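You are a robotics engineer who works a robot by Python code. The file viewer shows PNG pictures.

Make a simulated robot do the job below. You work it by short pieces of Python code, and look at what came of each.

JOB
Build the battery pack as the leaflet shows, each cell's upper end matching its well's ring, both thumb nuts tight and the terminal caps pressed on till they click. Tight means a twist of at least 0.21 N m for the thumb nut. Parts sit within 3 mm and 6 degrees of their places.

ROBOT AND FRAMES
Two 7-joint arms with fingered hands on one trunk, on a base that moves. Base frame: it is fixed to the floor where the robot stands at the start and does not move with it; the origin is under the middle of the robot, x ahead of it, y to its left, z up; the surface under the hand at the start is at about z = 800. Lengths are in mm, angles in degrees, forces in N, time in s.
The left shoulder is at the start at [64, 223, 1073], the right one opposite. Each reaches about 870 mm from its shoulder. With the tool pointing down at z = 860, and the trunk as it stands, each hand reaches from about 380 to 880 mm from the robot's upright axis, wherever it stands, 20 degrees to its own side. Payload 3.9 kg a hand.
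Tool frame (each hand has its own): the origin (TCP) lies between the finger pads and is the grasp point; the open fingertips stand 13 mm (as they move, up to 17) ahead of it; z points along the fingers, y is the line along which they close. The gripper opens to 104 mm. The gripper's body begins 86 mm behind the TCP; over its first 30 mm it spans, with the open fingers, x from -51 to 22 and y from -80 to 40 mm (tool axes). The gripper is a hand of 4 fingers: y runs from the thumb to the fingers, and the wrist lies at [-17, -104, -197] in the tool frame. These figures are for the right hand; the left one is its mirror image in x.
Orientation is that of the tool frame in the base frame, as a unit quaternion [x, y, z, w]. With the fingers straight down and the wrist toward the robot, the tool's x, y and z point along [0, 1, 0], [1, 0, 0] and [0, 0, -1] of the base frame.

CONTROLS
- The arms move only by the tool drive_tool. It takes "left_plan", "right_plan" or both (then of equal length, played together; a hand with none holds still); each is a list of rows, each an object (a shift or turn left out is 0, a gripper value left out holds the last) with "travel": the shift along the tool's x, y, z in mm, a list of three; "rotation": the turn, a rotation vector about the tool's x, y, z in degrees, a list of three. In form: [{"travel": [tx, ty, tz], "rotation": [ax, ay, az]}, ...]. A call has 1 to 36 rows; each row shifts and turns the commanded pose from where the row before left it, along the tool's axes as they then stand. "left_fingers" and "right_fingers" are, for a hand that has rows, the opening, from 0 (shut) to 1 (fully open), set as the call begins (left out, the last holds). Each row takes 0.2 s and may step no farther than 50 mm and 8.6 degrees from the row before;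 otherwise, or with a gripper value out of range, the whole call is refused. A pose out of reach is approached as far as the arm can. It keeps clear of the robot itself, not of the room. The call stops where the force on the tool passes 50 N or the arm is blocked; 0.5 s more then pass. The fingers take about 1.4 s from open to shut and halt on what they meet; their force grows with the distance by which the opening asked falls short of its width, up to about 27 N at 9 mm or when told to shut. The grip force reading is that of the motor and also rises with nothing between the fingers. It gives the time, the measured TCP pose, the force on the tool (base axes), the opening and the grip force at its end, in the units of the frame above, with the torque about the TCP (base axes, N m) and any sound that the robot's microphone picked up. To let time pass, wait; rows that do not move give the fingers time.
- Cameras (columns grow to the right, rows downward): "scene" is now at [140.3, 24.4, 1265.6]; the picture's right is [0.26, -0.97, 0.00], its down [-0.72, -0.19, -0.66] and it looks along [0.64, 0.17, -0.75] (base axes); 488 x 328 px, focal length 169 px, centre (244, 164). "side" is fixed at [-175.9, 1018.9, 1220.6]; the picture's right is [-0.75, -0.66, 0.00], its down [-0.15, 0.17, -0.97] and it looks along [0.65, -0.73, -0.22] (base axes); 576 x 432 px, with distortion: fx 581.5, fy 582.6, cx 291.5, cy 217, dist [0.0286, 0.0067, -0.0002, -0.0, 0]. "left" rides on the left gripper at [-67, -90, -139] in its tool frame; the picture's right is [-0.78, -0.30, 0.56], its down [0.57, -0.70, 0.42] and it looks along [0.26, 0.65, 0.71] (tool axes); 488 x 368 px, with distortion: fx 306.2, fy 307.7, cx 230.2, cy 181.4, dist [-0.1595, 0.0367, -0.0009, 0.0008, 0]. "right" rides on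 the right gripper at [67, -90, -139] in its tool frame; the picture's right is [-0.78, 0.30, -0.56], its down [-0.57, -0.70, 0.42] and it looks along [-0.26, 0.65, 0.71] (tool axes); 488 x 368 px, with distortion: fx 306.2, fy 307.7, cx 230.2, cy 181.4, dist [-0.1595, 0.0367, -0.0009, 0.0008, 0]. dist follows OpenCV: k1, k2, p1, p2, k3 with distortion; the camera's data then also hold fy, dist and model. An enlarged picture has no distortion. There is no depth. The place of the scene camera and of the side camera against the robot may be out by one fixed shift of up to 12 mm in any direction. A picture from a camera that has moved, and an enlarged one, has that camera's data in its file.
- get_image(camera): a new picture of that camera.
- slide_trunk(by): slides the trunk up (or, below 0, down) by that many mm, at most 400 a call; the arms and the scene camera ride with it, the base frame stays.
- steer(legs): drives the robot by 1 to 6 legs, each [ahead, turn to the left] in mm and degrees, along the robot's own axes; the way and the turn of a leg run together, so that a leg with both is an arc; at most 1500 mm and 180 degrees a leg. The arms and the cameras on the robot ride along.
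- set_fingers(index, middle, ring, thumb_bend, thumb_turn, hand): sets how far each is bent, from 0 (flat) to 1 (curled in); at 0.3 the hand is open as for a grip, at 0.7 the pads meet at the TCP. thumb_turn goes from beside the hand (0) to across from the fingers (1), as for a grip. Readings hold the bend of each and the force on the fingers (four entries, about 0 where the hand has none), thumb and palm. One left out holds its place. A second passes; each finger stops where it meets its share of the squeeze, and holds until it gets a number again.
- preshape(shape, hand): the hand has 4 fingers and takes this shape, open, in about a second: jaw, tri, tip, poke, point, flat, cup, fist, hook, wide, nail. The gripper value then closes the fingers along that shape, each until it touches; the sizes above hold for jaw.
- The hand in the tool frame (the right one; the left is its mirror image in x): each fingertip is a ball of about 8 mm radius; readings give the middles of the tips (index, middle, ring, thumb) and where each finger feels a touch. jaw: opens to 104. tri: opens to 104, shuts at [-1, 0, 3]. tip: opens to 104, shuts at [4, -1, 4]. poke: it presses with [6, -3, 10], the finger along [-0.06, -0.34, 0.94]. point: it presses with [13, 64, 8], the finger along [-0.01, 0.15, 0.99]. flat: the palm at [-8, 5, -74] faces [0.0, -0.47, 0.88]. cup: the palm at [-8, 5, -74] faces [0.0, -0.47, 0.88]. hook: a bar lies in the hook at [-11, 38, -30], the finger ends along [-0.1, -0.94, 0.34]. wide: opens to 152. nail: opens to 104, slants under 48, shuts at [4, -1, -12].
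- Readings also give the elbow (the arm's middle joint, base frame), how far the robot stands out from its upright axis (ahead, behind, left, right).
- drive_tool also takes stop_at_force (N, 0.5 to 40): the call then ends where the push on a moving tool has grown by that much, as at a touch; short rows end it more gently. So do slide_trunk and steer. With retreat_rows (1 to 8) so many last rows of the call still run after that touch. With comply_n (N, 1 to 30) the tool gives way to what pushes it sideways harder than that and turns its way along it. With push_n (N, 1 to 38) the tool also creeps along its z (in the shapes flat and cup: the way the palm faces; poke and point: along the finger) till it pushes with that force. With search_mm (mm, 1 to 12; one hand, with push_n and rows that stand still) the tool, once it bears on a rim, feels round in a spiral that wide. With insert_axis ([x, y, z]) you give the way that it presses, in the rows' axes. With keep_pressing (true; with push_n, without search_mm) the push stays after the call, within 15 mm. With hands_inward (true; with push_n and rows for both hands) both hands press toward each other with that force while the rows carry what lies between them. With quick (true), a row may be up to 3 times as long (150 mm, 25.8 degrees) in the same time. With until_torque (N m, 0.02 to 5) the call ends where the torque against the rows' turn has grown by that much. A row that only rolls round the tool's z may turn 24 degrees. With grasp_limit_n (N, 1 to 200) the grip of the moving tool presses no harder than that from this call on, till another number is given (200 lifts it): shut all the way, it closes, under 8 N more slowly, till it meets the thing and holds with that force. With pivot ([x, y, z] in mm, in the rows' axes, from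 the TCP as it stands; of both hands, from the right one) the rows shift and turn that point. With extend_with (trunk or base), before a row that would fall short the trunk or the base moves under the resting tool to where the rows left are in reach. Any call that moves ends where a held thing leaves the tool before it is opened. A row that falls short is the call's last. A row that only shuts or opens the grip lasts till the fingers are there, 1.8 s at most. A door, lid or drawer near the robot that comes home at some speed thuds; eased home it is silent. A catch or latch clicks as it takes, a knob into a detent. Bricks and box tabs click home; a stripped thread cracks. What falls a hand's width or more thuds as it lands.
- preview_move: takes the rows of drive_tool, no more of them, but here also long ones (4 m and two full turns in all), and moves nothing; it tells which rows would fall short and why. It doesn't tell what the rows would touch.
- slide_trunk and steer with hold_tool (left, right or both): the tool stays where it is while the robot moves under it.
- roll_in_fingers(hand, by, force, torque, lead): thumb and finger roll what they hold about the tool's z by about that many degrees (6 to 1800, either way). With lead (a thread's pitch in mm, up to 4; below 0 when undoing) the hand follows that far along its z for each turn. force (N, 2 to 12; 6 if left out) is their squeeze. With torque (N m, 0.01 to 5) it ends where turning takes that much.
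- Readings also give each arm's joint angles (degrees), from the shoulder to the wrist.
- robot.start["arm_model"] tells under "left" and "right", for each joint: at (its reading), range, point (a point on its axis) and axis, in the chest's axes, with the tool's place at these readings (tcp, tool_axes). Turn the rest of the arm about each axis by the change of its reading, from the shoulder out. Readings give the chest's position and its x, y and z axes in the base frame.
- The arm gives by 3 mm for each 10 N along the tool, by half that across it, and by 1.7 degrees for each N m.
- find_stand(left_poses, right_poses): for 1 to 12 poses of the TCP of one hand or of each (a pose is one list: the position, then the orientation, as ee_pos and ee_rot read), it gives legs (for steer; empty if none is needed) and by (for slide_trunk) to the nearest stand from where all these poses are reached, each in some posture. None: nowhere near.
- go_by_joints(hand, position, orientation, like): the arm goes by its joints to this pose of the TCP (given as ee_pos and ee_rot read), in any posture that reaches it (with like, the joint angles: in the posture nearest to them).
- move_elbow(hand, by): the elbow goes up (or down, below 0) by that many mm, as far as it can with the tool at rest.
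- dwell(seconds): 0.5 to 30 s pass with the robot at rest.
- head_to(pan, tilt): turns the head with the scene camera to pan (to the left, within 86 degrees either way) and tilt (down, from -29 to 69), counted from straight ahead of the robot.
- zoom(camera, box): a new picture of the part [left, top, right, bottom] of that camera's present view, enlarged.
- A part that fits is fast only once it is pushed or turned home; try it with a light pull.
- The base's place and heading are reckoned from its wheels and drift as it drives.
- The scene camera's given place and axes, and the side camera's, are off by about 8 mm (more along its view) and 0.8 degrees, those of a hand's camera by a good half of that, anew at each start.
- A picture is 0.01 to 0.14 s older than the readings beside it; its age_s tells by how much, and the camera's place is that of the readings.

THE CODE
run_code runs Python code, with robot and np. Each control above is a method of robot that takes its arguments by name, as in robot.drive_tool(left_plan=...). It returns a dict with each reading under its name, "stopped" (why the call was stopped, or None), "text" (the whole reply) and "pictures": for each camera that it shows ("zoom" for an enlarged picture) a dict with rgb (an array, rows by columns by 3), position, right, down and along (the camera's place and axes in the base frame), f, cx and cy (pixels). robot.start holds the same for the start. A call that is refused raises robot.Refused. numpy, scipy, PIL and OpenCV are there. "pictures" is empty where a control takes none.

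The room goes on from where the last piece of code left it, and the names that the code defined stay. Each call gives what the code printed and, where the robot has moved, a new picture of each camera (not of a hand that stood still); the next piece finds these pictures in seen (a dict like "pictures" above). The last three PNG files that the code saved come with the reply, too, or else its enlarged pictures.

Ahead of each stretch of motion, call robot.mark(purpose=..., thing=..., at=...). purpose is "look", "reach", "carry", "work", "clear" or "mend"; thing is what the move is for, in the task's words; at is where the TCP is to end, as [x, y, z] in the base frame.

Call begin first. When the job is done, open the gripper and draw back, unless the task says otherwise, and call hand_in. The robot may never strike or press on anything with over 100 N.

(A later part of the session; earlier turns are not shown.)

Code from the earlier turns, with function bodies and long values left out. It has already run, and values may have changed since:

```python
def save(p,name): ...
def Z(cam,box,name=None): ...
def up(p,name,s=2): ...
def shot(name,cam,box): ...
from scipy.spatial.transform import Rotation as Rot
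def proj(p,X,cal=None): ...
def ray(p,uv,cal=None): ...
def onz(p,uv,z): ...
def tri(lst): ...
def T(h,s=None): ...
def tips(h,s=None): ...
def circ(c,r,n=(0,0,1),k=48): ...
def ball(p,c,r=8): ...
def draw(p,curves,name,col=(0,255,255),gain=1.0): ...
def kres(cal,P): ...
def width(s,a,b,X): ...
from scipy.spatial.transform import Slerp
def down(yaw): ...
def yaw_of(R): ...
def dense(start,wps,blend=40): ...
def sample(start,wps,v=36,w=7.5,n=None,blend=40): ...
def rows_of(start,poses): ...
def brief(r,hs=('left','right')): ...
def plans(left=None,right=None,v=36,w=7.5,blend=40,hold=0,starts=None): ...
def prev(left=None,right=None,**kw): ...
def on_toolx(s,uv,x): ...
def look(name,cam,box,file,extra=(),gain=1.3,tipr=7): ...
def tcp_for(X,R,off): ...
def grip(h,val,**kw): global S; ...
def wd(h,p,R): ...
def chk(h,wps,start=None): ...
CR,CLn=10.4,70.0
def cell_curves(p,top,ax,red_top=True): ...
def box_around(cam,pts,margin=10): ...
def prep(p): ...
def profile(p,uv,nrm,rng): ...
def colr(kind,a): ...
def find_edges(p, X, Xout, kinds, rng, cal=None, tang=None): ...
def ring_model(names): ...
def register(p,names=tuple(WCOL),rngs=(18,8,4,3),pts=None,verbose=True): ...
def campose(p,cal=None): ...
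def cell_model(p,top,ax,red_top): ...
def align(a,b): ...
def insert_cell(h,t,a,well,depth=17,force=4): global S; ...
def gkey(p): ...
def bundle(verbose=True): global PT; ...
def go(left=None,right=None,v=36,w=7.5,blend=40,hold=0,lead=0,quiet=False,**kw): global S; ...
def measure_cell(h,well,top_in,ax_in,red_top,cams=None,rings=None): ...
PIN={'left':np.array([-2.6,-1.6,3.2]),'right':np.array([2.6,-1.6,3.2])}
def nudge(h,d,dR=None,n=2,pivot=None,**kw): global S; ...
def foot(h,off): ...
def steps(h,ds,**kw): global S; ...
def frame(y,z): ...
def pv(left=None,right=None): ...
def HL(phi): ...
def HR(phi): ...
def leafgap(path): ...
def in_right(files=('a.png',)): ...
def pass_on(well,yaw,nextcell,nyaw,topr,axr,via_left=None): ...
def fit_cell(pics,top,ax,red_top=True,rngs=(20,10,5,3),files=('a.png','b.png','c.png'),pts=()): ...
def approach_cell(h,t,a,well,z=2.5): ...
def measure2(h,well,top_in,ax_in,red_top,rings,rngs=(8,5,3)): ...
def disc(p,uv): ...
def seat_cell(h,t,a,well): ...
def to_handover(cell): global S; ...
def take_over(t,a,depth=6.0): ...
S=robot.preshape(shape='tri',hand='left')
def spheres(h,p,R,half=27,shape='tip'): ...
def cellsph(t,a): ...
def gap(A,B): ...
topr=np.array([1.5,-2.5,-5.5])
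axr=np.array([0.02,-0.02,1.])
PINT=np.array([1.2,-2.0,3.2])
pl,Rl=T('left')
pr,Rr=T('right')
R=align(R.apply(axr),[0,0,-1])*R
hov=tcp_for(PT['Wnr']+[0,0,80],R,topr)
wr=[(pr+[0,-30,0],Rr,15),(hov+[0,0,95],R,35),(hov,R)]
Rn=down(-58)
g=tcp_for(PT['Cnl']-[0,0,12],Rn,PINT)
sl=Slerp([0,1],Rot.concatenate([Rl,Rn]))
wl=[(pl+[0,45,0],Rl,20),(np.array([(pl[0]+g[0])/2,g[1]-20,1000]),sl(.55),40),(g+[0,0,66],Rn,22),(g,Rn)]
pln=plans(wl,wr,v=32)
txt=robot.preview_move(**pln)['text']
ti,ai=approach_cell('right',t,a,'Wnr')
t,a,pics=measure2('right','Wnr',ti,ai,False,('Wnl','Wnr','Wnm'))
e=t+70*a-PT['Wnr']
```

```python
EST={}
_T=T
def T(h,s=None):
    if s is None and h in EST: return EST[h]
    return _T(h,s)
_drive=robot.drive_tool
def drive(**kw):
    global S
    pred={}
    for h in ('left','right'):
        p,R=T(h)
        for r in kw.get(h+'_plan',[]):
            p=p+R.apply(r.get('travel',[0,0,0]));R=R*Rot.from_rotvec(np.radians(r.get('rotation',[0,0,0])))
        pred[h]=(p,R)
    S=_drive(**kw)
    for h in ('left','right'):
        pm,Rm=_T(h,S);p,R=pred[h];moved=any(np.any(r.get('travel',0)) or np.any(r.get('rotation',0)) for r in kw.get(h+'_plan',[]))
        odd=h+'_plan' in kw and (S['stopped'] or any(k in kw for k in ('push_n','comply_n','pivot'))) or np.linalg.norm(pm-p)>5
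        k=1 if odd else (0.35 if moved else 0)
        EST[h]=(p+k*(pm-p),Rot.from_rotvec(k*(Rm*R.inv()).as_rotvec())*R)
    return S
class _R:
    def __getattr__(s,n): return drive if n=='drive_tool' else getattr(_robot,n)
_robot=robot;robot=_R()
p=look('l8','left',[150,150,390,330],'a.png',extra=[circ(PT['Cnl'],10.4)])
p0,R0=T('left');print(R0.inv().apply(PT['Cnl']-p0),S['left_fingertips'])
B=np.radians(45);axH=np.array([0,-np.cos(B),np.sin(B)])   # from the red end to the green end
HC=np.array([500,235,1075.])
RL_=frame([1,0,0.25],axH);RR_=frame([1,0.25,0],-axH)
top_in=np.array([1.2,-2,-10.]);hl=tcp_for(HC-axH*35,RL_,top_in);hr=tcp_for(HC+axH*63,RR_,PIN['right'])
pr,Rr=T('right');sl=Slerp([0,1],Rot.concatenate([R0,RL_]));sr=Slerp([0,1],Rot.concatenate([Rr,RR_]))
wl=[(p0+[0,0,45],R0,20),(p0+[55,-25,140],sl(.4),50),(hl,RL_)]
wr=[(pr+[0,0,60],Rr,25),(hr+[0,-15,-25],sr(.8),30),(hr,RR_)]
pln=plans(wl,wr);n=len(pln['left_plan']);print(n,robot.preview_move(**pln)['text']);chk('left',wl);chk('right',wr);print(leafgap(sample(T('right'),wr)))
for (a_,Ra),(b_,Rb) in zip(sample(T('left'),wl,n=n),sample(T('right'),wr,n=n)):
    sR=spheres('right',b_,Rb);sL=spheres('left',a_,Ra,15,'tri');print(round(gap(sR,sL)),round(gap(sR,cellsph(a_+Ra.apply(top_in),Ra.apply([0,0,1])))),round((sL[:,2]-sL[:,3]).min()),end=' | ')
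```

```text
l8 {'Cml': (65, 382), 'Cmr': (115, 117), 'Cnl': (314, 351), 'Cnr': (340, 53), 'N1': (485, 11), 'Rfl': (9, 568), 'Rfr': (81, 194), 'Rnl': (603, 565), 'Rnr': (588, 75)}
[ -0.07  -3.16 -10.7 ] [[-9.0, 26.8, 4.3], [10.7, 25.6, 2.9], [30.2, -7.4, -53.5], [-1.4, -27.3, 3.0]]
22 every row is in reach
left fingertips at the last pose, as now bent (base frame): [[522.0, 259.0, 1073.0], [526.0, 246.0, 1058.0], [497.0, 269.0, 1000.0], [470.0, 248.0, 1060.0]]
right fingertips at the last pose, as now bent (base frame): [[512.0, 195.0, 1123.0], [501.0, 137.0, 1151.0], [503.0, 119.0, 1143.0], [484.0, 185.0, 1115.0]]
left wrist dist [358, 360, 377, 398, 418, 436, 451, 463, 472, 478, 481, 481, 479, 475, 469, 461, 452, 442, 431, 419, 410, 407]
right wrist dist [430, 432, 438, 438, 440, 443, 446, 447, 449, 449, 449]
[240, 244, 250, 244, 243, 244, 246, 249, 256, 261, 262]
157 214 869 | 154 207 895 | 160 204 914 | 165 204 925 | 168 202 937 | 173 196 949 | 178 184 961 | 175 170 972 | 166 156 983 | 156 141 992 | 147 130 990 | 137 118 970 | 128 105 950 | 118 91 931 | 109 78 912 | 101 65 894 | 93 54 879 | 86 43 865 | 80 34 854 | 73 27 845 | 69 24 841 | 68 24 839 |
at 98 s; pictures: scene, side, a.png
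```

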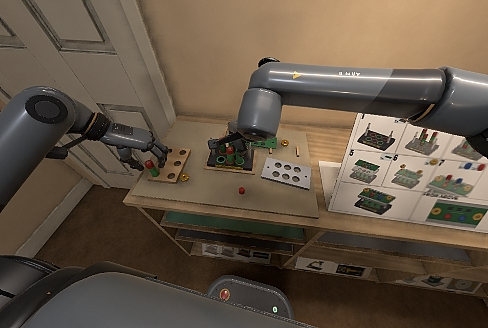

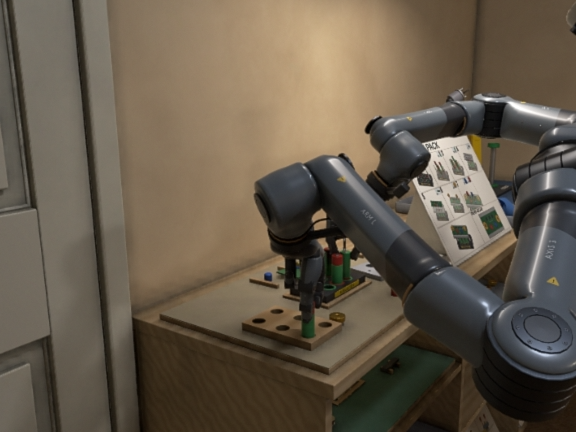

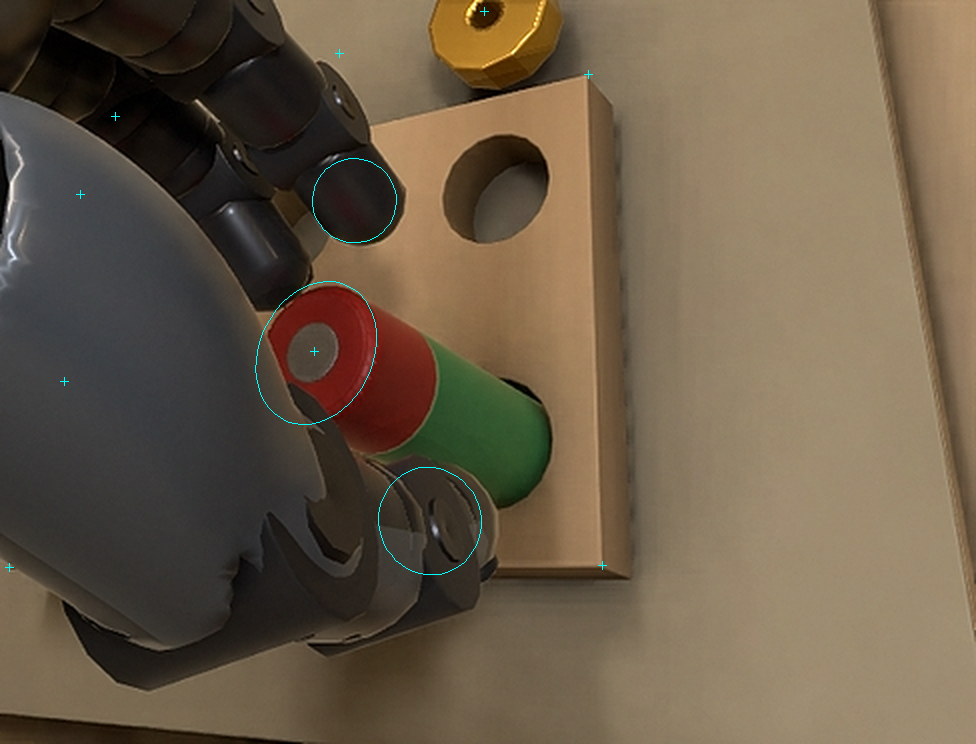

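```python
robot.mark(purpose="reach",thing="sixth cell (right hand lets go of the seated one)",at=[float(x) for x in T('left')[0]])
S=robot.drive_tool(left_plan=[{'travel':[0,0,0]}],right_plan=[{'travel':[0,0,0]}],left_fingers=0.0,right_fingers=0.26,grasp_limit_n=15);brief(S)
B=np.radians(40);axH=np.array([0,-np.cos(B),np.sin(B)]);HC=np.array([505,235,1130.])
RL_=frame([1,0,0.1],axH);RR_=frame([1,0.1,0.15],-axH)
p0,R0=T('left');top_in=np.array([1.2,-2,-10.7]);hl=tcp_for(HC-axH*35,RL_,top_in);hr=tcp_for(HC+axH*63,RR_,PIN['right'])
pr,Rr=T('right');sl=Slerp([0,1],Rot.concatenate([R0,RL_]));sr=Slerp([0,1],Rot.concatenate([Rr,RR_]))
wl=[(p0+[0,0,45],R0,20),(p0+[55,-25,160],sl(.35),50),(hl,RL_)]
wr=[(pr+[0,0,70],Rr,30),(hr+[0,-18,-25],sr(.85),30),(hr,RR_)]
pln=plans(wl,wr);n=len(pln['left_plan']);txt=robot.preview_move(**pln)['text'];print(n,txt)
low=min((lambda s:(s[11:,2]-s[11:,3]).min())(spheres('left',a_,Ra,15,'tri')[:13]) for a_,Ra in sample(T('left'),wl,n=n));print('lowest wrist',low)
assert 'every row' in txt and S['left_gripper_force']>10 and S['right_gripper_force']<1 and low>890
robot.mark(purpose="carry",thing="sixth cell, to turn it over between the hands",at=[float(x) for x in hl])
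go(left=wl,right=wr);print(S['left_elbow'])
p0,R0=T('left');top=p0+R0.apply(top_in);ax=R0.apply([0,0,1]);tr=tips('right')
pics=[shot('y_'+cam,cam,box_around(cam,[top,top+ax*70,tr[0],tr[3]],m)) for cam,m in (('scene',10),('side',14),('left',25))]
t,a=fit_cell(pics,top,ax,True,files=())
for p,f in zip(pics,('a.png','b.png','c.png')): draw(p,cell_curves(p,t,a)+[ball(p,x,7.3) for x in tr[[0,3]]],f,gain=1.5)
print('in tool',R0.inv().apply(t-p0),R0.inv().apply(a))
```

```text
t 100.0 stopped None
left [374.  363.  871.6] yaw -57.7 z [-0.004, -0.001, -1.0] F [1.0, 0.8, -0.6] M [-0.01, -0.01, 0.0] w 10.1 g 15.0
   tips [-8.3, 10.7, 4.4] [-0.2, -17.4, 2.8] ff [7.8, 6.6, 0.0, 0.0, 13.9, 0.0] q [-24.9, 60.5, 37.3, 133.4, 100.3, -84.9, -35.3]
right [481.3 125.  883.5] yaw 30.2 z [0.072, -0.032, -0.997] F [-0.1, 0.7, 0.1] M [0.01, 0.03, -0.02] w 27.4 g 0.1
   tips [9.3, 21.7, 4.1] [0.0, -22.2, 0.8] ff [0.0, 0.1, 0.1, 0.0, 0.0, 0.0] q [93.9, 36.4, -77.6, 102.5, -118.3, 66.9, -117.5]
  >> left_touch: [[-4.6, 7.3, 4.1], [9.0, 8.3, 3.9], -, [1.1, -10.7, 2.6]]
  >> left joints allow a turn about the tool's z of: [170.0, -30.0]
  >> right joints allow a turn about the tool's z of: [350.0, -30.0]
22 every row is in reach
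left fingertips at the last pose, as now bent (base frame): [[513.0, 256.0, 1128.0], [517.0, 244.0, 1113.0], [499.0, 280.0, 1056.0], [486.0, 251.0, 1118.0]]
right fingertips at the last pose, as now bent (base frame): [[526.0, 193.0, 1177.0], [506.0, 140.0, 1190.0], [505.0, 120.0, 1181.0], [485.0, 181.0, 1165.0]]
lowest wrist 914.7148372314106
t 104.9 stopped None
left [ 505.1  254.9 1116.6] yaw 2.8 z [-0.002, -0.761, 0.649] F [-0.1, -0.5, -0.5] M [-0.01, 0.01, -0.02] w 10.4 g 14.9
   tips [-8.3, 10.7, 4.4] [-0.3, -15.6, 2.8] ff [8.0, 7.4, 0.0, 0.1, 14.1, 0.0] q [-3.8, 34.4, 21.9, 124.3, 140.8, -33.3, 40.0]
right [ 508.7  181.7 1169.7] yaw 6.9 z [-0.001, 0.767, -0.642] F [0.7, 0.3, -0.5] M [0.01, -0.02, -0.01] w 27.4 g 0.0
   tips [9.3, 21.7, 4.1] [0.0, -22.2, 0.8] ff [0.1, 0.0, 0.1, 0.1, 0.0, 0.0] q [94.6, 44.7, -52.5, 96.3, -105.3, 54.3, -91.9]
  >> left_touch: [[-4.5, 7.2, 4.3], [8.7, 8.3, 4.3], -, [0.8, -10.7, 2.9]]
  >> left joints allow a turn about the tool's z of: [150.0, -150.0]
  >> right joints allow a turn about the tool's z of: [360.0, -50.0]
   err left [-1.8   0.42  1.19] [-0.46 -0.1  -0.05]
   err right [ 0.81 -0.96 -0.91] [ 0.07 -0.23  0.3 ]
[78.2, 397.2, 836.4]
 top [ 503.77  260.45 1109.02] bottom [ 500.86  205.55 1152.35] tilt 51.75
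in tool [ 2.06 -1.51 -9.14] [ 0.03 -0.04  1.  ]
at 105 s; pictures: scene, right, left, side, a.png, b.png, c.png
```

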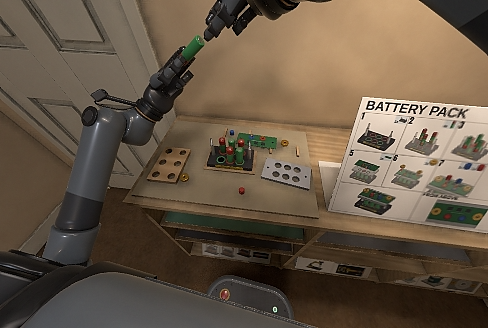

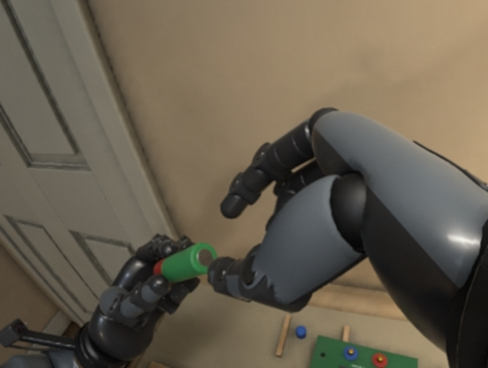

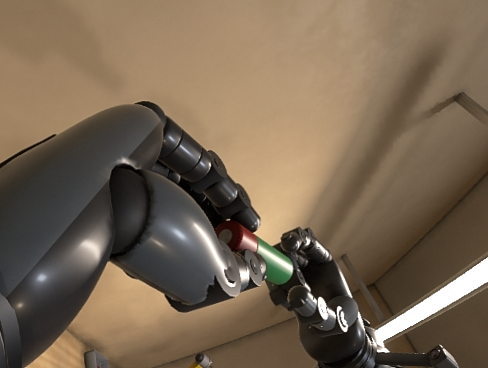

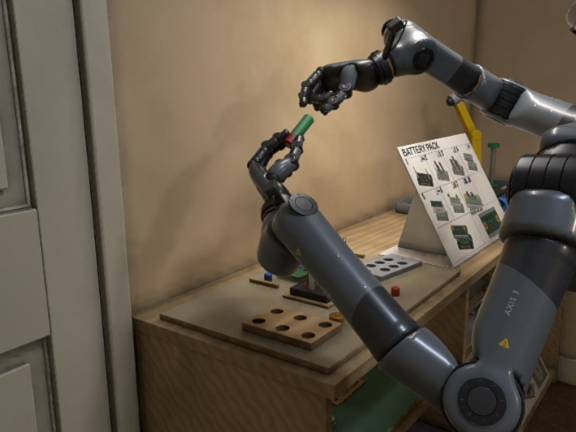

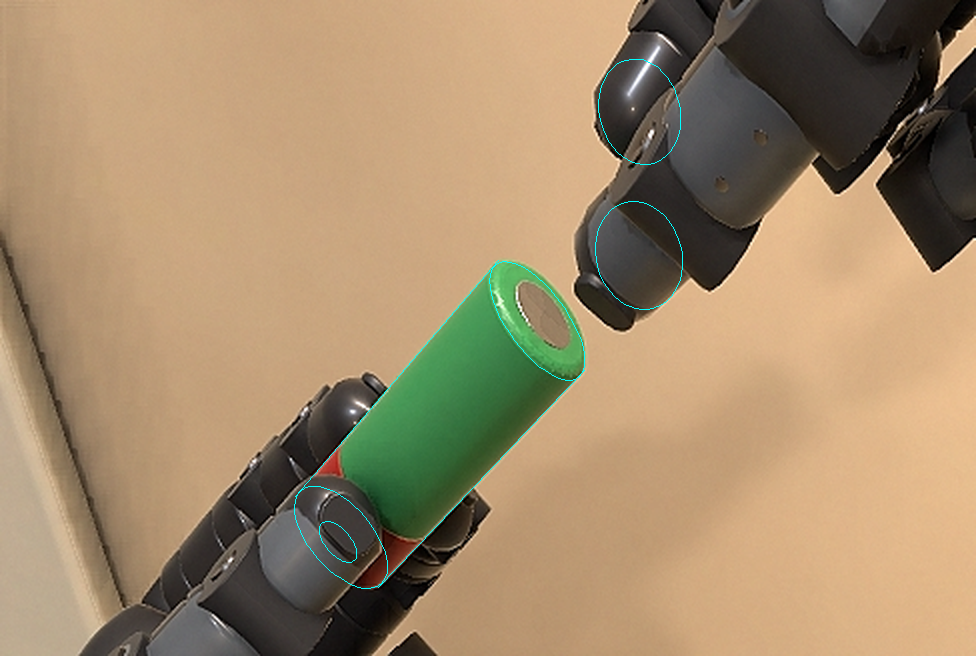

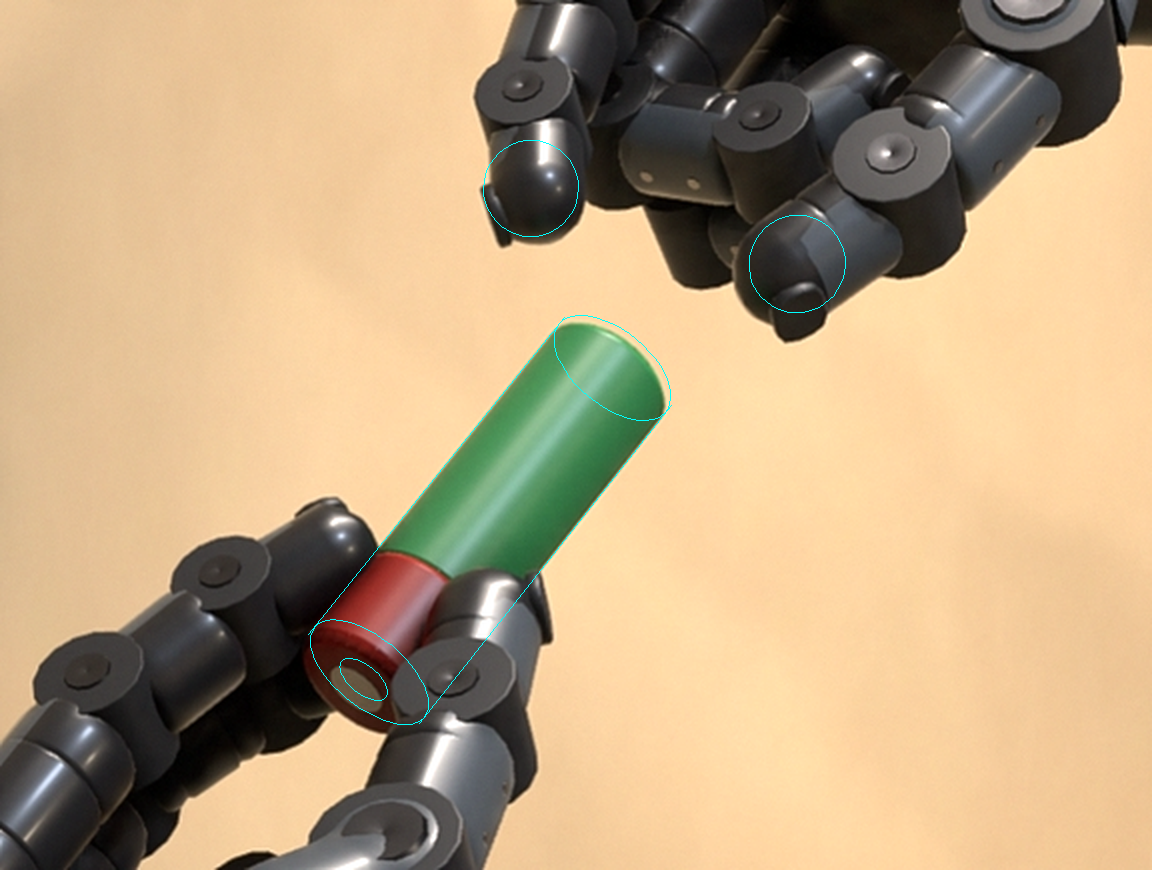

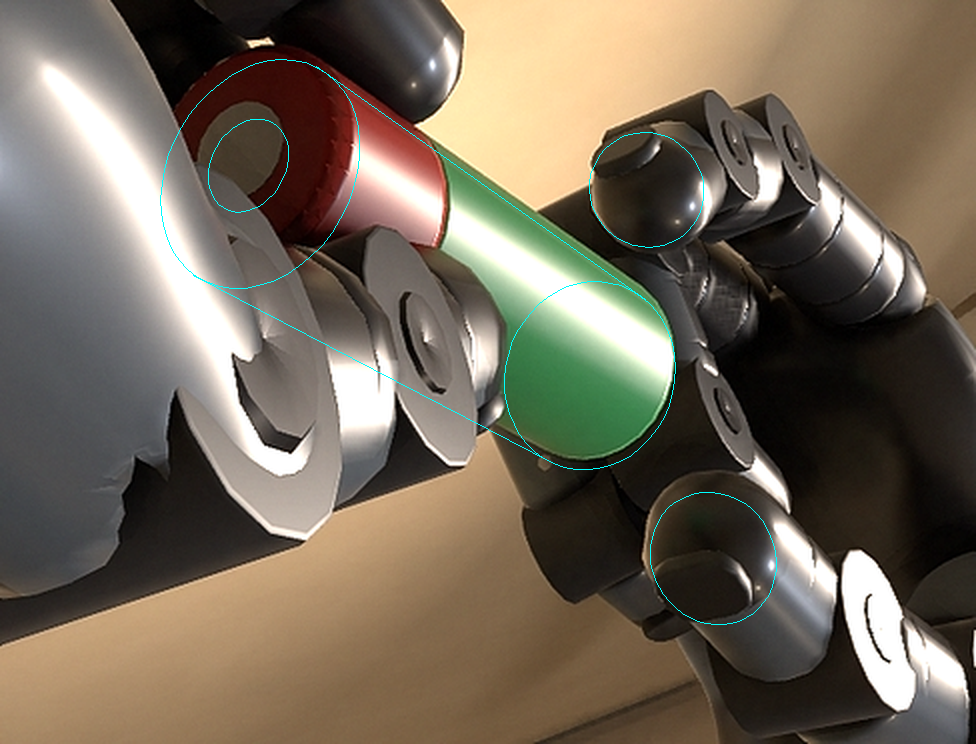

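```python
e=take_over(t,a,depth=9.5)
tr=tips('right');pics=[shot('y_'+cam,cam,box_around(cam,[t,t+a*70,tr[0],tr[3]],m)) for cam,m in (('scene',10),('side',14))]
for p,f in zip(pics,('a.png','b.png')): draw(p,cell_curves(p,t,a)+[ball(p,x,7.3) for x in tr[[0,3]]],f,gain=1.5)
p=shot('t','right',[170,170,310,310]);draw(p,cell_curves(p,t+a*70,-a)+[ball(p,x,7.3) for x in tr[[0,3]]],'c.png',gain=1.5)
```

```text
t 106.3 stopped None
right [ 503.2  208.  1147.4] yaw 4.3 z [0.048, 0.783, -0.62] F [-0.9, 0.1, 0.2] M [-0.01, -0.04, -0.03] w 37.7 g 0.1
   tips [9.3, 26.3, 4.5] [0.4, -27.8, 2.6] ff [0.1, 0.0, 0.0, 0.0, 0.0, 0.0] q [95.2, 41.6, -55.3, 98.7, -114.8, 53.4, -81.7]
  >> left_touch: [[-4.7, 7.1, 3.5], [9.2, 8.5, 3.9], -, [1.0, -11.1, 2.8]]
  >> right joints allow a turn about the tool's z of: [300.0, -40.0]
   err right [-0.83 -0.84  0.84] [-0.07 -0.07 -0.42]
pinch error (tool) [-0.27  0.7   1.2 ]
at 106 s; pictures: scene, right, side, a.png, b.png, c.png
```

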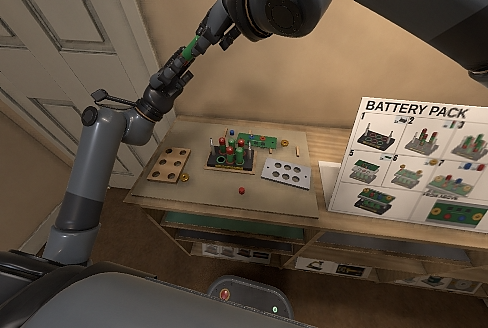

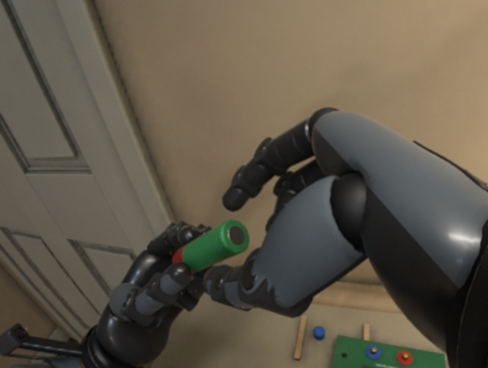

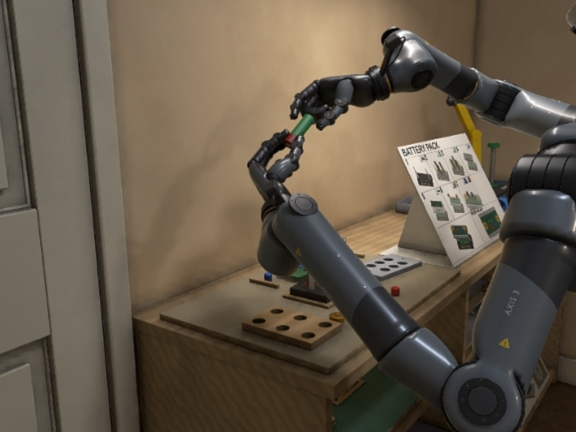

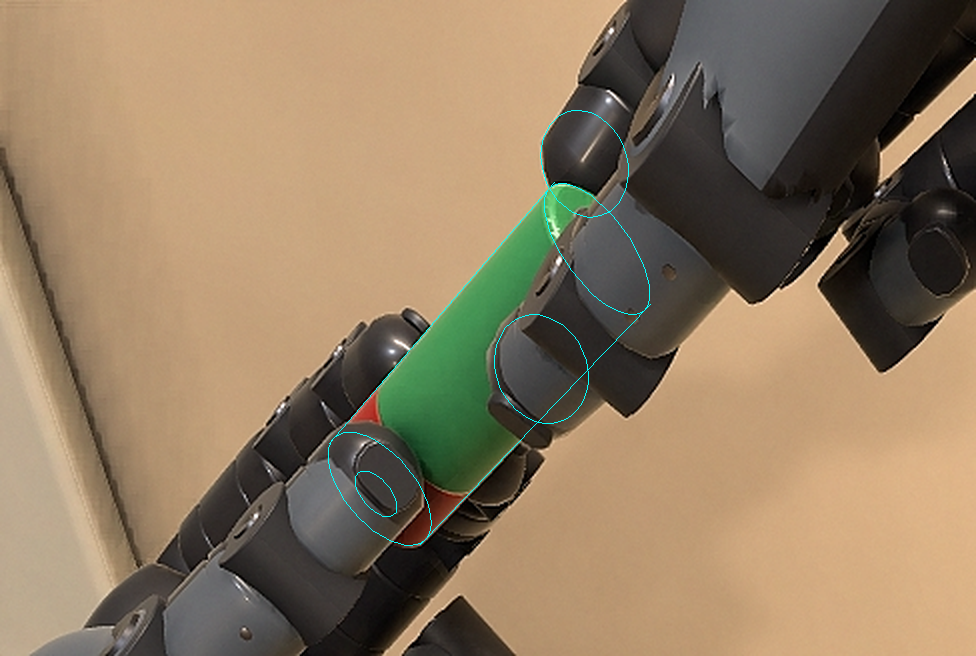

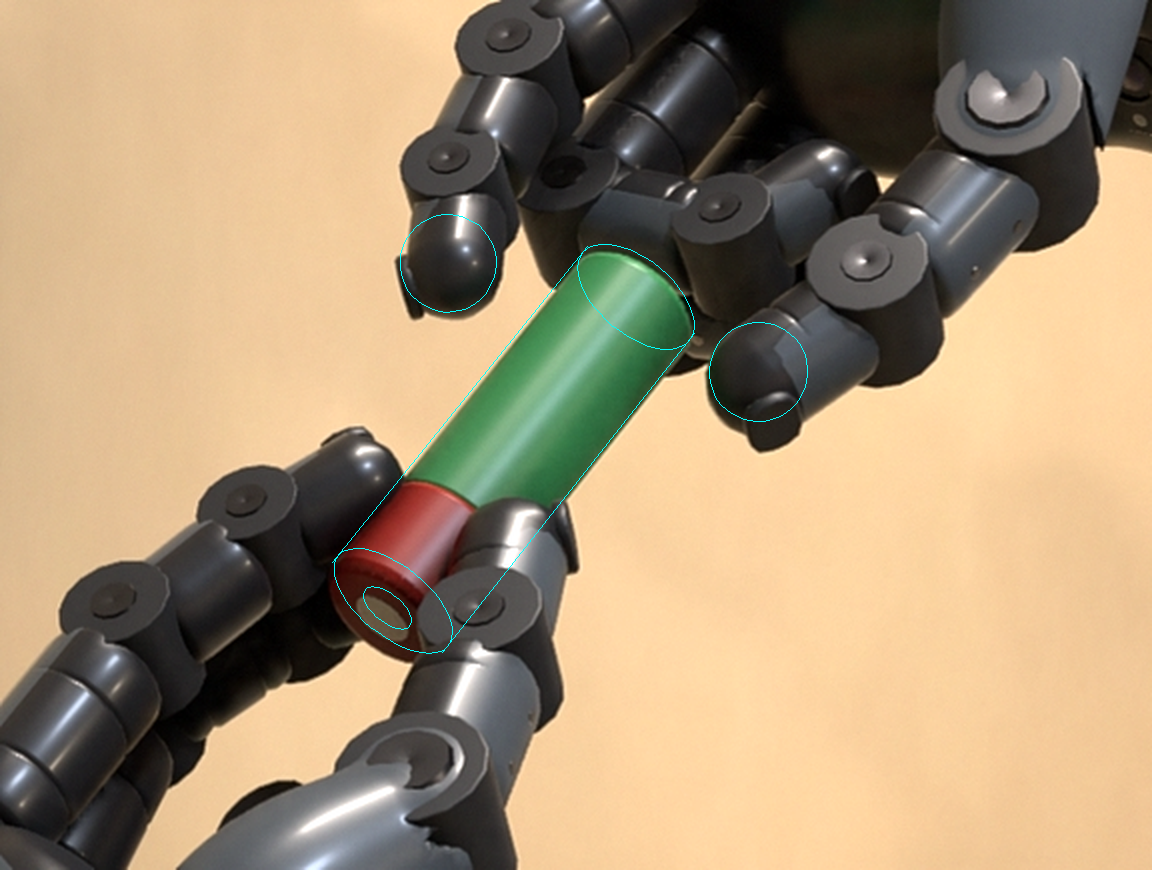

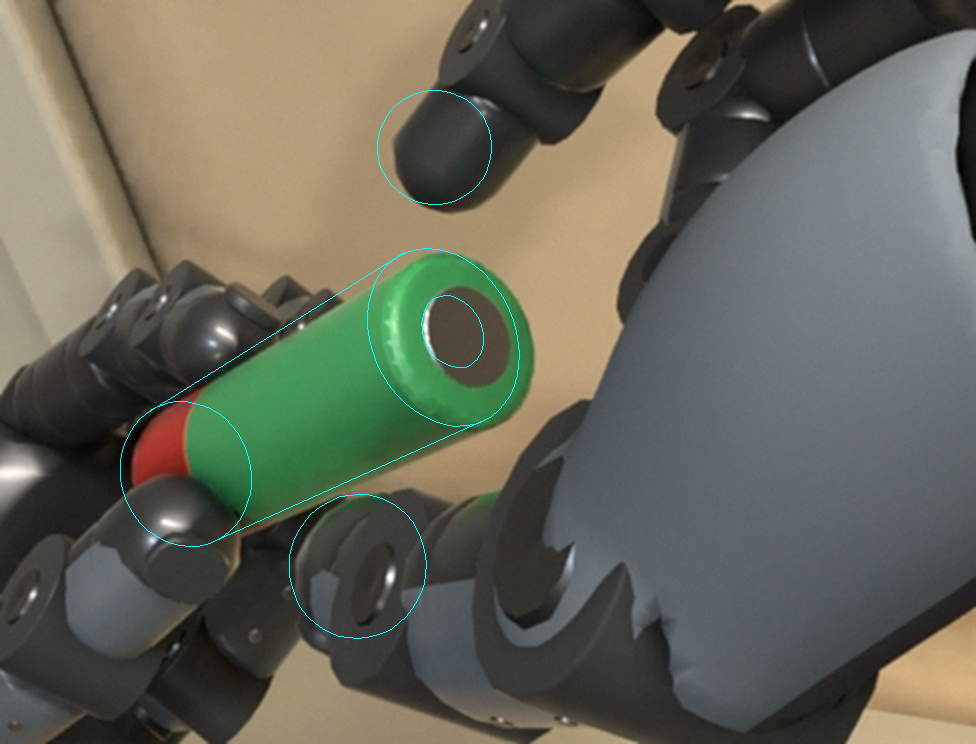

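```python
grip('right',0.0,grasp_limit_n=15);brief(S,['left'])
assert S['right_gripper_width']>13 and S['right_gripper_force']>11
robot.mark(purpose="clear",thing="sixth cell's red end",at=[430,440,1040])
grip('left',0.36);brief(S,['right'])
topr=np.array([1.8,-2.4,-5.0]);axr=np.array([0.02,-0.02,1.])
pl,Rl=T('left');pr,Rr=T('right');R=down(-40);R=align(R.apply(axr),[0,0,-1])*R;hov=tcp_for(PT['Wnl']+[0,0,80],R,topr)
sr=Slerp([0,1],Rot.concatenate([Rr,R]));Rn=down(-10);sl=Slerp([0,1],Rot.concatenate([Rl,Rn]))
wr=[(pr+Rr.apply([0,0,-10]),Rr,5),(np.array([485,185,1110.]),sr(.6),30),(hov+[0,0,95],R,30),(hov,R)]
wl=[(pl+Rl.apply([0,0,-42]),Rl,18),(np.array([480,380,1065.]),sl(.45),40),(np.array([440,440,1040.]),Rn)]
pln=plans(wl,wr,v=32);n=len(pln['left_plan']);txt=robot.preview_move(**pln)['text'];print(n,txt);chk('left',wl);chk('right',wr)
G=[]
for (a_,Ra),(b_,Rb) in zip(sample(T('left'),wl,v=32,n=n),sample(T('right'),wr,v=32,n=n)):
    sR=spheres('right',b_,Rb,15);sL=spheres('left',a_,Ra,27,'tri');G.append((round(gap(sR,sL)),round(gap(sL,cellsph(b_+Rb.apply(topr),Rb.apply([0,0,1]))))))
print(G)
if 'every row' in txt and np.min(G)>4 and S['right_gripper_width']>12:
    robot.mark(purpose="carry",thing="sixth cell, green end up",at=[float(x) for x in hov-[0,0,24]])
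    go(left=wl,right=wr,v=32)
    t,a,pics=measure2('right','Wnl',topr,axr,False,('Wnl','Wnr','Wnm','Wfl'),rngs=(16,8,4,3))
```

```text
t 108.0 stopped None
right [ 503.4  208.3 1147. ] yaw 4.4 z [0.046, 0.784, -0.62] F [0.7, 0.3, -0.1] M [-0.02, 0.03, 0.02] w 14.3 g 14.8
   tips [7.9, 13.0, 3.9] [-1.3, -16.4, 1.5] ff [13.3, 0.0, 0.0, 0.0, 13.0, 0.1] q [95.2, 41.5, -55.3, 98.7, -115.0, 53.4, -81.6]
  >> left_touch: [[-3.8, 7.1, 4.5], [8.7, 8.0, 3.6], -, [0.6, -10.6, 2.2]]
  >> right_touch: [[5.8, 8.2, 3.7], -, -, [0.3, -11.6, 1.5]]
  >> right joints allow a turn about the tool's z of: [300.0, -40.0]
t 108.0 stopped None
left [ 504.7  254.7 1116.4] yaw 2.6 z [-0.005, -0.763, 0.646] F [-0.2, -1.4, -0.5] M [0.05, -0.03, -0.02] w 9.9 g 15.0
   tips [-7.9, 10.0, 2.9] [0.6, -16.3, 3.4] ff [8.6, 6.9, 0.1, 0.0, 14.7, 0.0] q [-3.8, 34.3, 21.9, 124.2, 140.8, -33.4, 39.8]
  >> left_touch: [[-3.8, 7.1, 4.5], [8.7, 8.0, 3.6], -, [0.6, -10.6, 2.2]]
  >> right_touch: [[5.8, 8.2, 3.7], -, -, [0.3, -11.6, 1.5]]
  >> right joints allow a turn about the tool's z of: [300.0, -40.0]
t 109.6 stopped None
left [ 504.9  254.9 1116.5] yaw 2.7 z [-0.006, -0.762, 0.648] F [0.4, -0.8, 0.7] M [0.01, 0.01, -0.02] w 35.2 g 0.1
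   tips [-8.7, 26.2, 4.5] [-0.1, -27.9, 3.1] ff [0.0, 0.0, 0.1, 0.0, 0.1, 0.1] q [-3.8, 34.4, 21.9, 124.2, 140.8, -33.4, 39.9]
  >> right_touch: [[6.1, 8.5, 4.2], -, -, [0.0, -12.5, 2.0]]
  >> left joints allow a turn about the tool's z of: [150.0, -150.0]
t 109.6 stopped None
right [ 503.2  207.4 1146.5] yaw 4.4 z [0.047, 0.784, -0.619] F [0.0, -0.8, 0.2] M [0.0, -0.02, 0.0] w 14.2 g 15.2
   tips [8.1, 11.5, 4.4] [-2.5, -16.3, 2.1] ff [13.8, 0.0, 0.1, 0.0, 14.1, 0.0] q [95.2, 41.5, -55.3, 98.7, -114.9, 53.4, -81.7]
  >> right_touch: [[6.1, 8.5, 4.2], -, -, [0.0, -12.5, 2.0]]
  >> left joints allow a turn about the tool's z of: [150.0, -150.0]
21 every row is in reach
left fingertips at the last pose, as now bent (base frame): [[462.0, 426.0, 1038.0], [466.0, 445.0, 1038.0], [436.0, 470.0, 1096.0], [410.0, 444.0, 1039.0]]
right fingertips at the last pose, as now bent (base frame): [[486.0, 182.0, 903.0], [463.0, 178.0, 965.0], [449.0, 166.0, 972.0], [458.0, 193.0, 905.0]]
left wrist dist [395, 409, 420, 429, 439, 448, 457, 465, 471, 475, 476, 476, 473, 469, 463, 455, 445, 434, 421, 411, 407]
right wrist dist [447, 450, 457, 468, 481, 495, 511, 526, 539, 555, 572, 570, 565, 563, 563]
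[(48, 8), (74, 24), (90, 39), (99, 50), (109, 64), (119, 80), (130, 97), (141, 113), (152, 128), (161, 142), (167, 156), (163, 170), (142, 180), (125, 188), (104, 196), (91, 206), (86, 216), (83, 228), (84, 241), (83, 251), (82, 255)]
t 114.3 stopped None
left [ 438.1  437.8 1042.3] yaw -9.8 z [-0.004, 0.002, -1.0] F [0.2, -0.3, -0.4] M [-0.01, -0.02, 0.01] w 35.2 g 0.0
   tips [-8.7, 26.2, 4.5] [-0.1, -27.9, 3.1] ff [0.0, 0.1, 0.1, 0.0, 0.0, 0.1] q [-14.6, 78.6, 48.4, 123.0, 90.8, -88.7, 13.3]
right [469.6 182.7 906.5] yaw -39.4 z [-0.002, -0.028, -1.0] F [-0.3, 0.2, -0.8] M [-0.02, -0.02, 0.01] w 13.4 g 15.4
   tips [8.1, 11.5, 4.4] [-0.3, -18.4, 1.9] ff [14.5, 0.0, 0.0, 0.0, 14.5, 0.0] q [117.8, 3.7, -92.1, 63.2, -91.2, 96.8, -62.0]
  >> right_touch: [[6.6, 8.7, 3.9], -, -, [1.0, -11.6, 3.0]]
  >> left joints allow a turn about the tool's z of: [90.0, -170.0]
  >> right joints allow a turn about the tool's z of: [0.0, -100.0]
   err left [-1.9 -2.2  2.3] [0.1  0.24 0.18]
   err right [-3.44  0.17 -0.87] [0.03 0.3  0.56]
 reg right [ -0.35 -32.92  11.97  -7.95  -0.28  -2.05] n 56 inl 40 med 0.87 bias out/in -0.82 -0.84
 disc None predicted [647.52 378.37]
 cell right n 3 inl 1 med 4.36
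 cell scene n 34 inl 31 med 0.45
 cell side n 30 inl 26 med 0.32
 top [469.5  186.16 910.31] bottom [468.77 184.78 840.33] tilt 1.28
 foot-well [-3.58 -0.8   8.04] in tool [ 2.52 -2.21 -3.91] [ 0.   -0.01  1.  ]
at 114 s; pictures: scene, right, left, side, a.png, b.png, c.png
```

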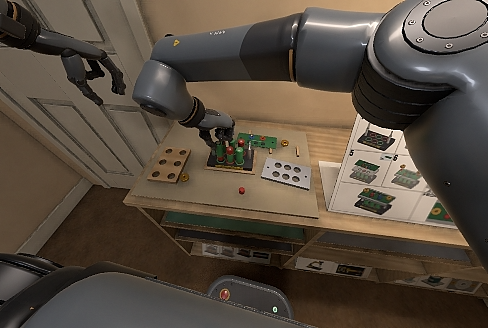

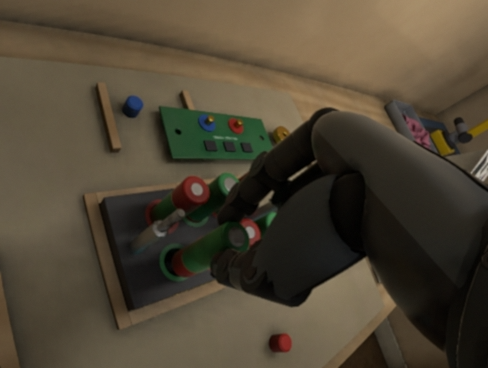

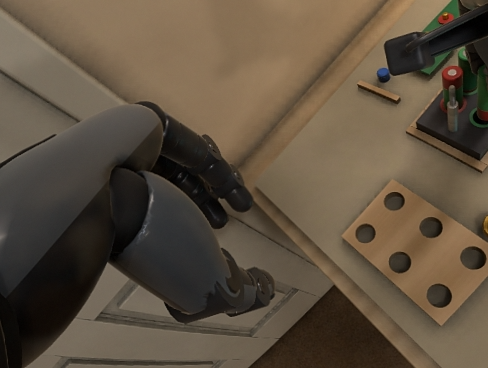

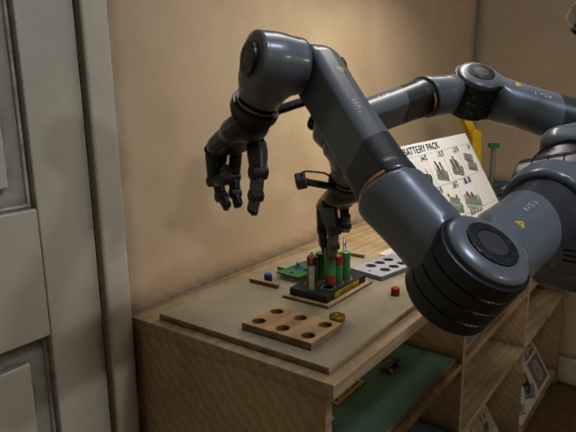

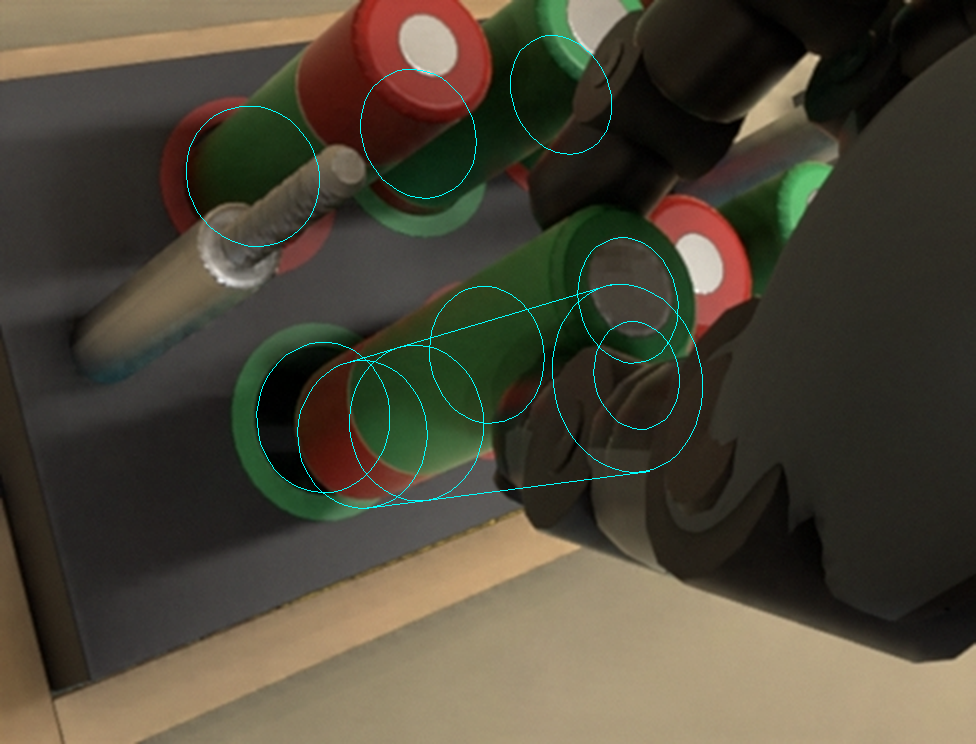

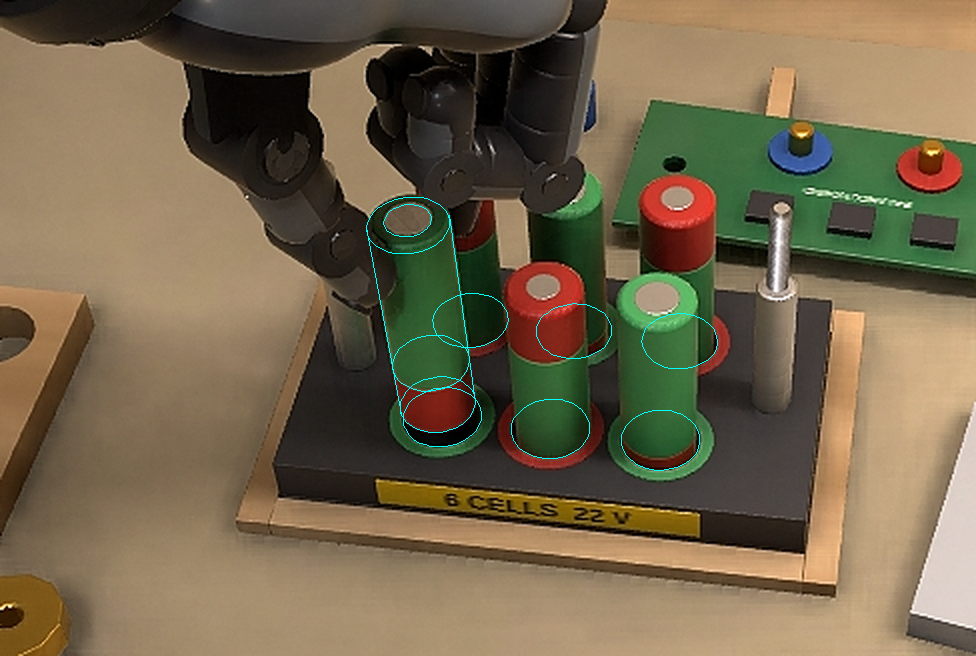

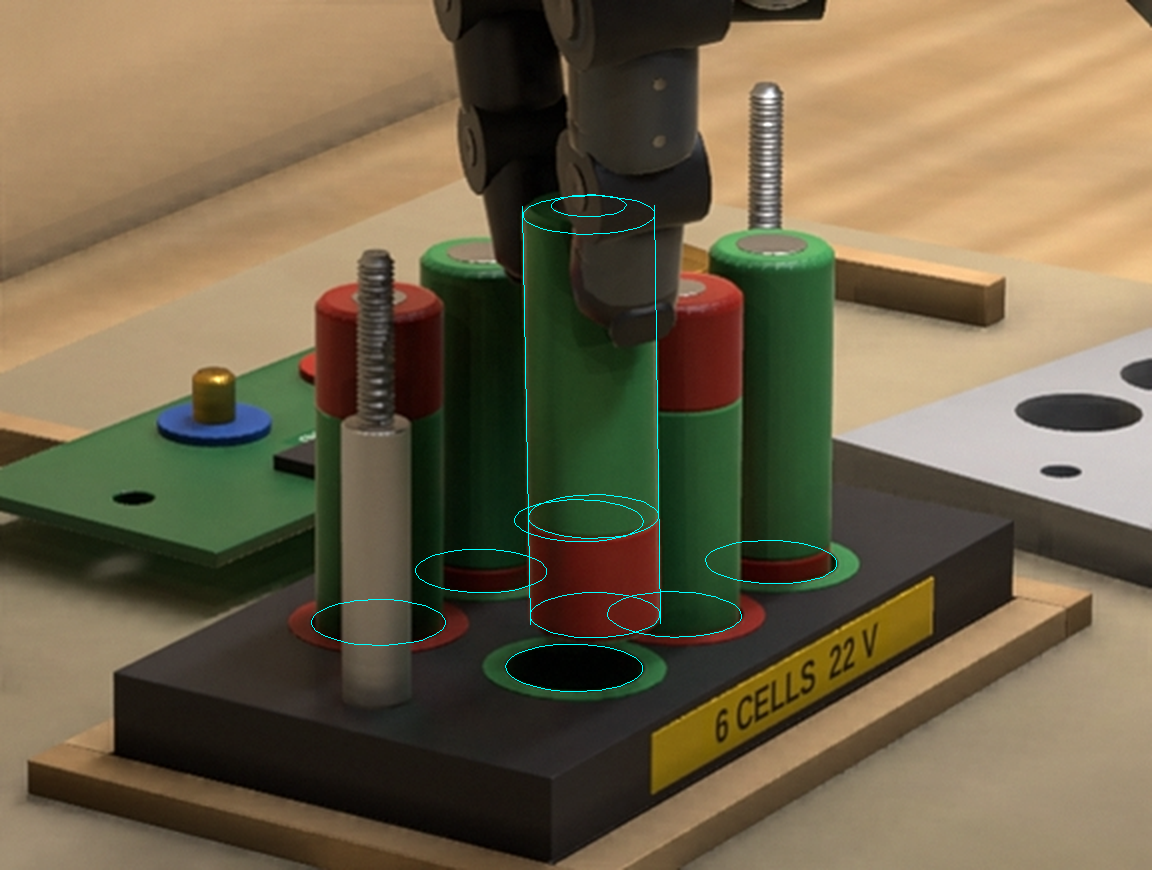

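```python
def measure3(h,well,top_in,ax_in,red_top,rngs=(10,5,3)):
    p0,R0=T(h);top=p0+R0.apply(top_in);ax=R0.apply(ax_in);pics=[]
    for cam,m in (('scene',14),('side',16)):
        p=shot('m_'+cam,cam,box_around(cam,[top,PT[well],PT['Wfm'],PT['Wnm']],m));register(p);pics.append(p)
    t,a=fit_cell(pics,top,ax,red_top,rngs=rngs)
    print(' foot-well',t+CLn*a-PT[well]);return t,a,pics
t,a=fit_cell(pics[1:],t,a,False,rngs=(4,3),files=())
ti,ai=approach_cell('right',t,a,'Wnl');brief(S,['right'])
t,a,pics=measure3('right','Wnl',ti,ai,False)
```

```text
top [469.51 186.19 910.31] bottom [468.75 184.79 840.33] tilt 1.3
foot by readings [2.51 0.67 2.79]
t 115.3 stopped None
right [474.8 183.  901.2] yaw -39.4 z [0.011, -0.01, -1.0] F [0.0, 1.0, -0.6] M [-0.03, 0.01, 0.0] w 13.4 g 14.9
   tips [8.1, 11.5, 4.4] [-0.3, -18.4, 1.9] ff [14.4, 0.0, 0.0, 0.0, 14.4, 0.0] q [117.2, 4.2, -92.5, 64.2, -92.0, 95.4, -60.8]
  >> right_touch: [[6.6, 8.0, 4.0], -, -, [1.6, -11.7, 3.6]]
  >> right joints allow a turn about the tool's z of: [0.0, -100.0]
 reg scene [ 0.05  0.12  0.03 -0.02  0.02  0.01] n 157 inl 134 med 0.34 bias out/in -0.14 0.09
 reg side [0.03 0.06 0.01 0.   0.01 0.  ] n 114 inl 101 med 0.57 bias out/in -0.18 -0.46
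 cell scene n 34 inl 32 med 0.28
 cell side n 32 inl 32 med 0.27
 top [473.75 185.55 905.31] bottom [473.47 185.82 835.31] tilt 0.32
 foot-well [1.12 0.23 3.03]
at 115 s; pictures: scene, right, side, a.png, b.png
```

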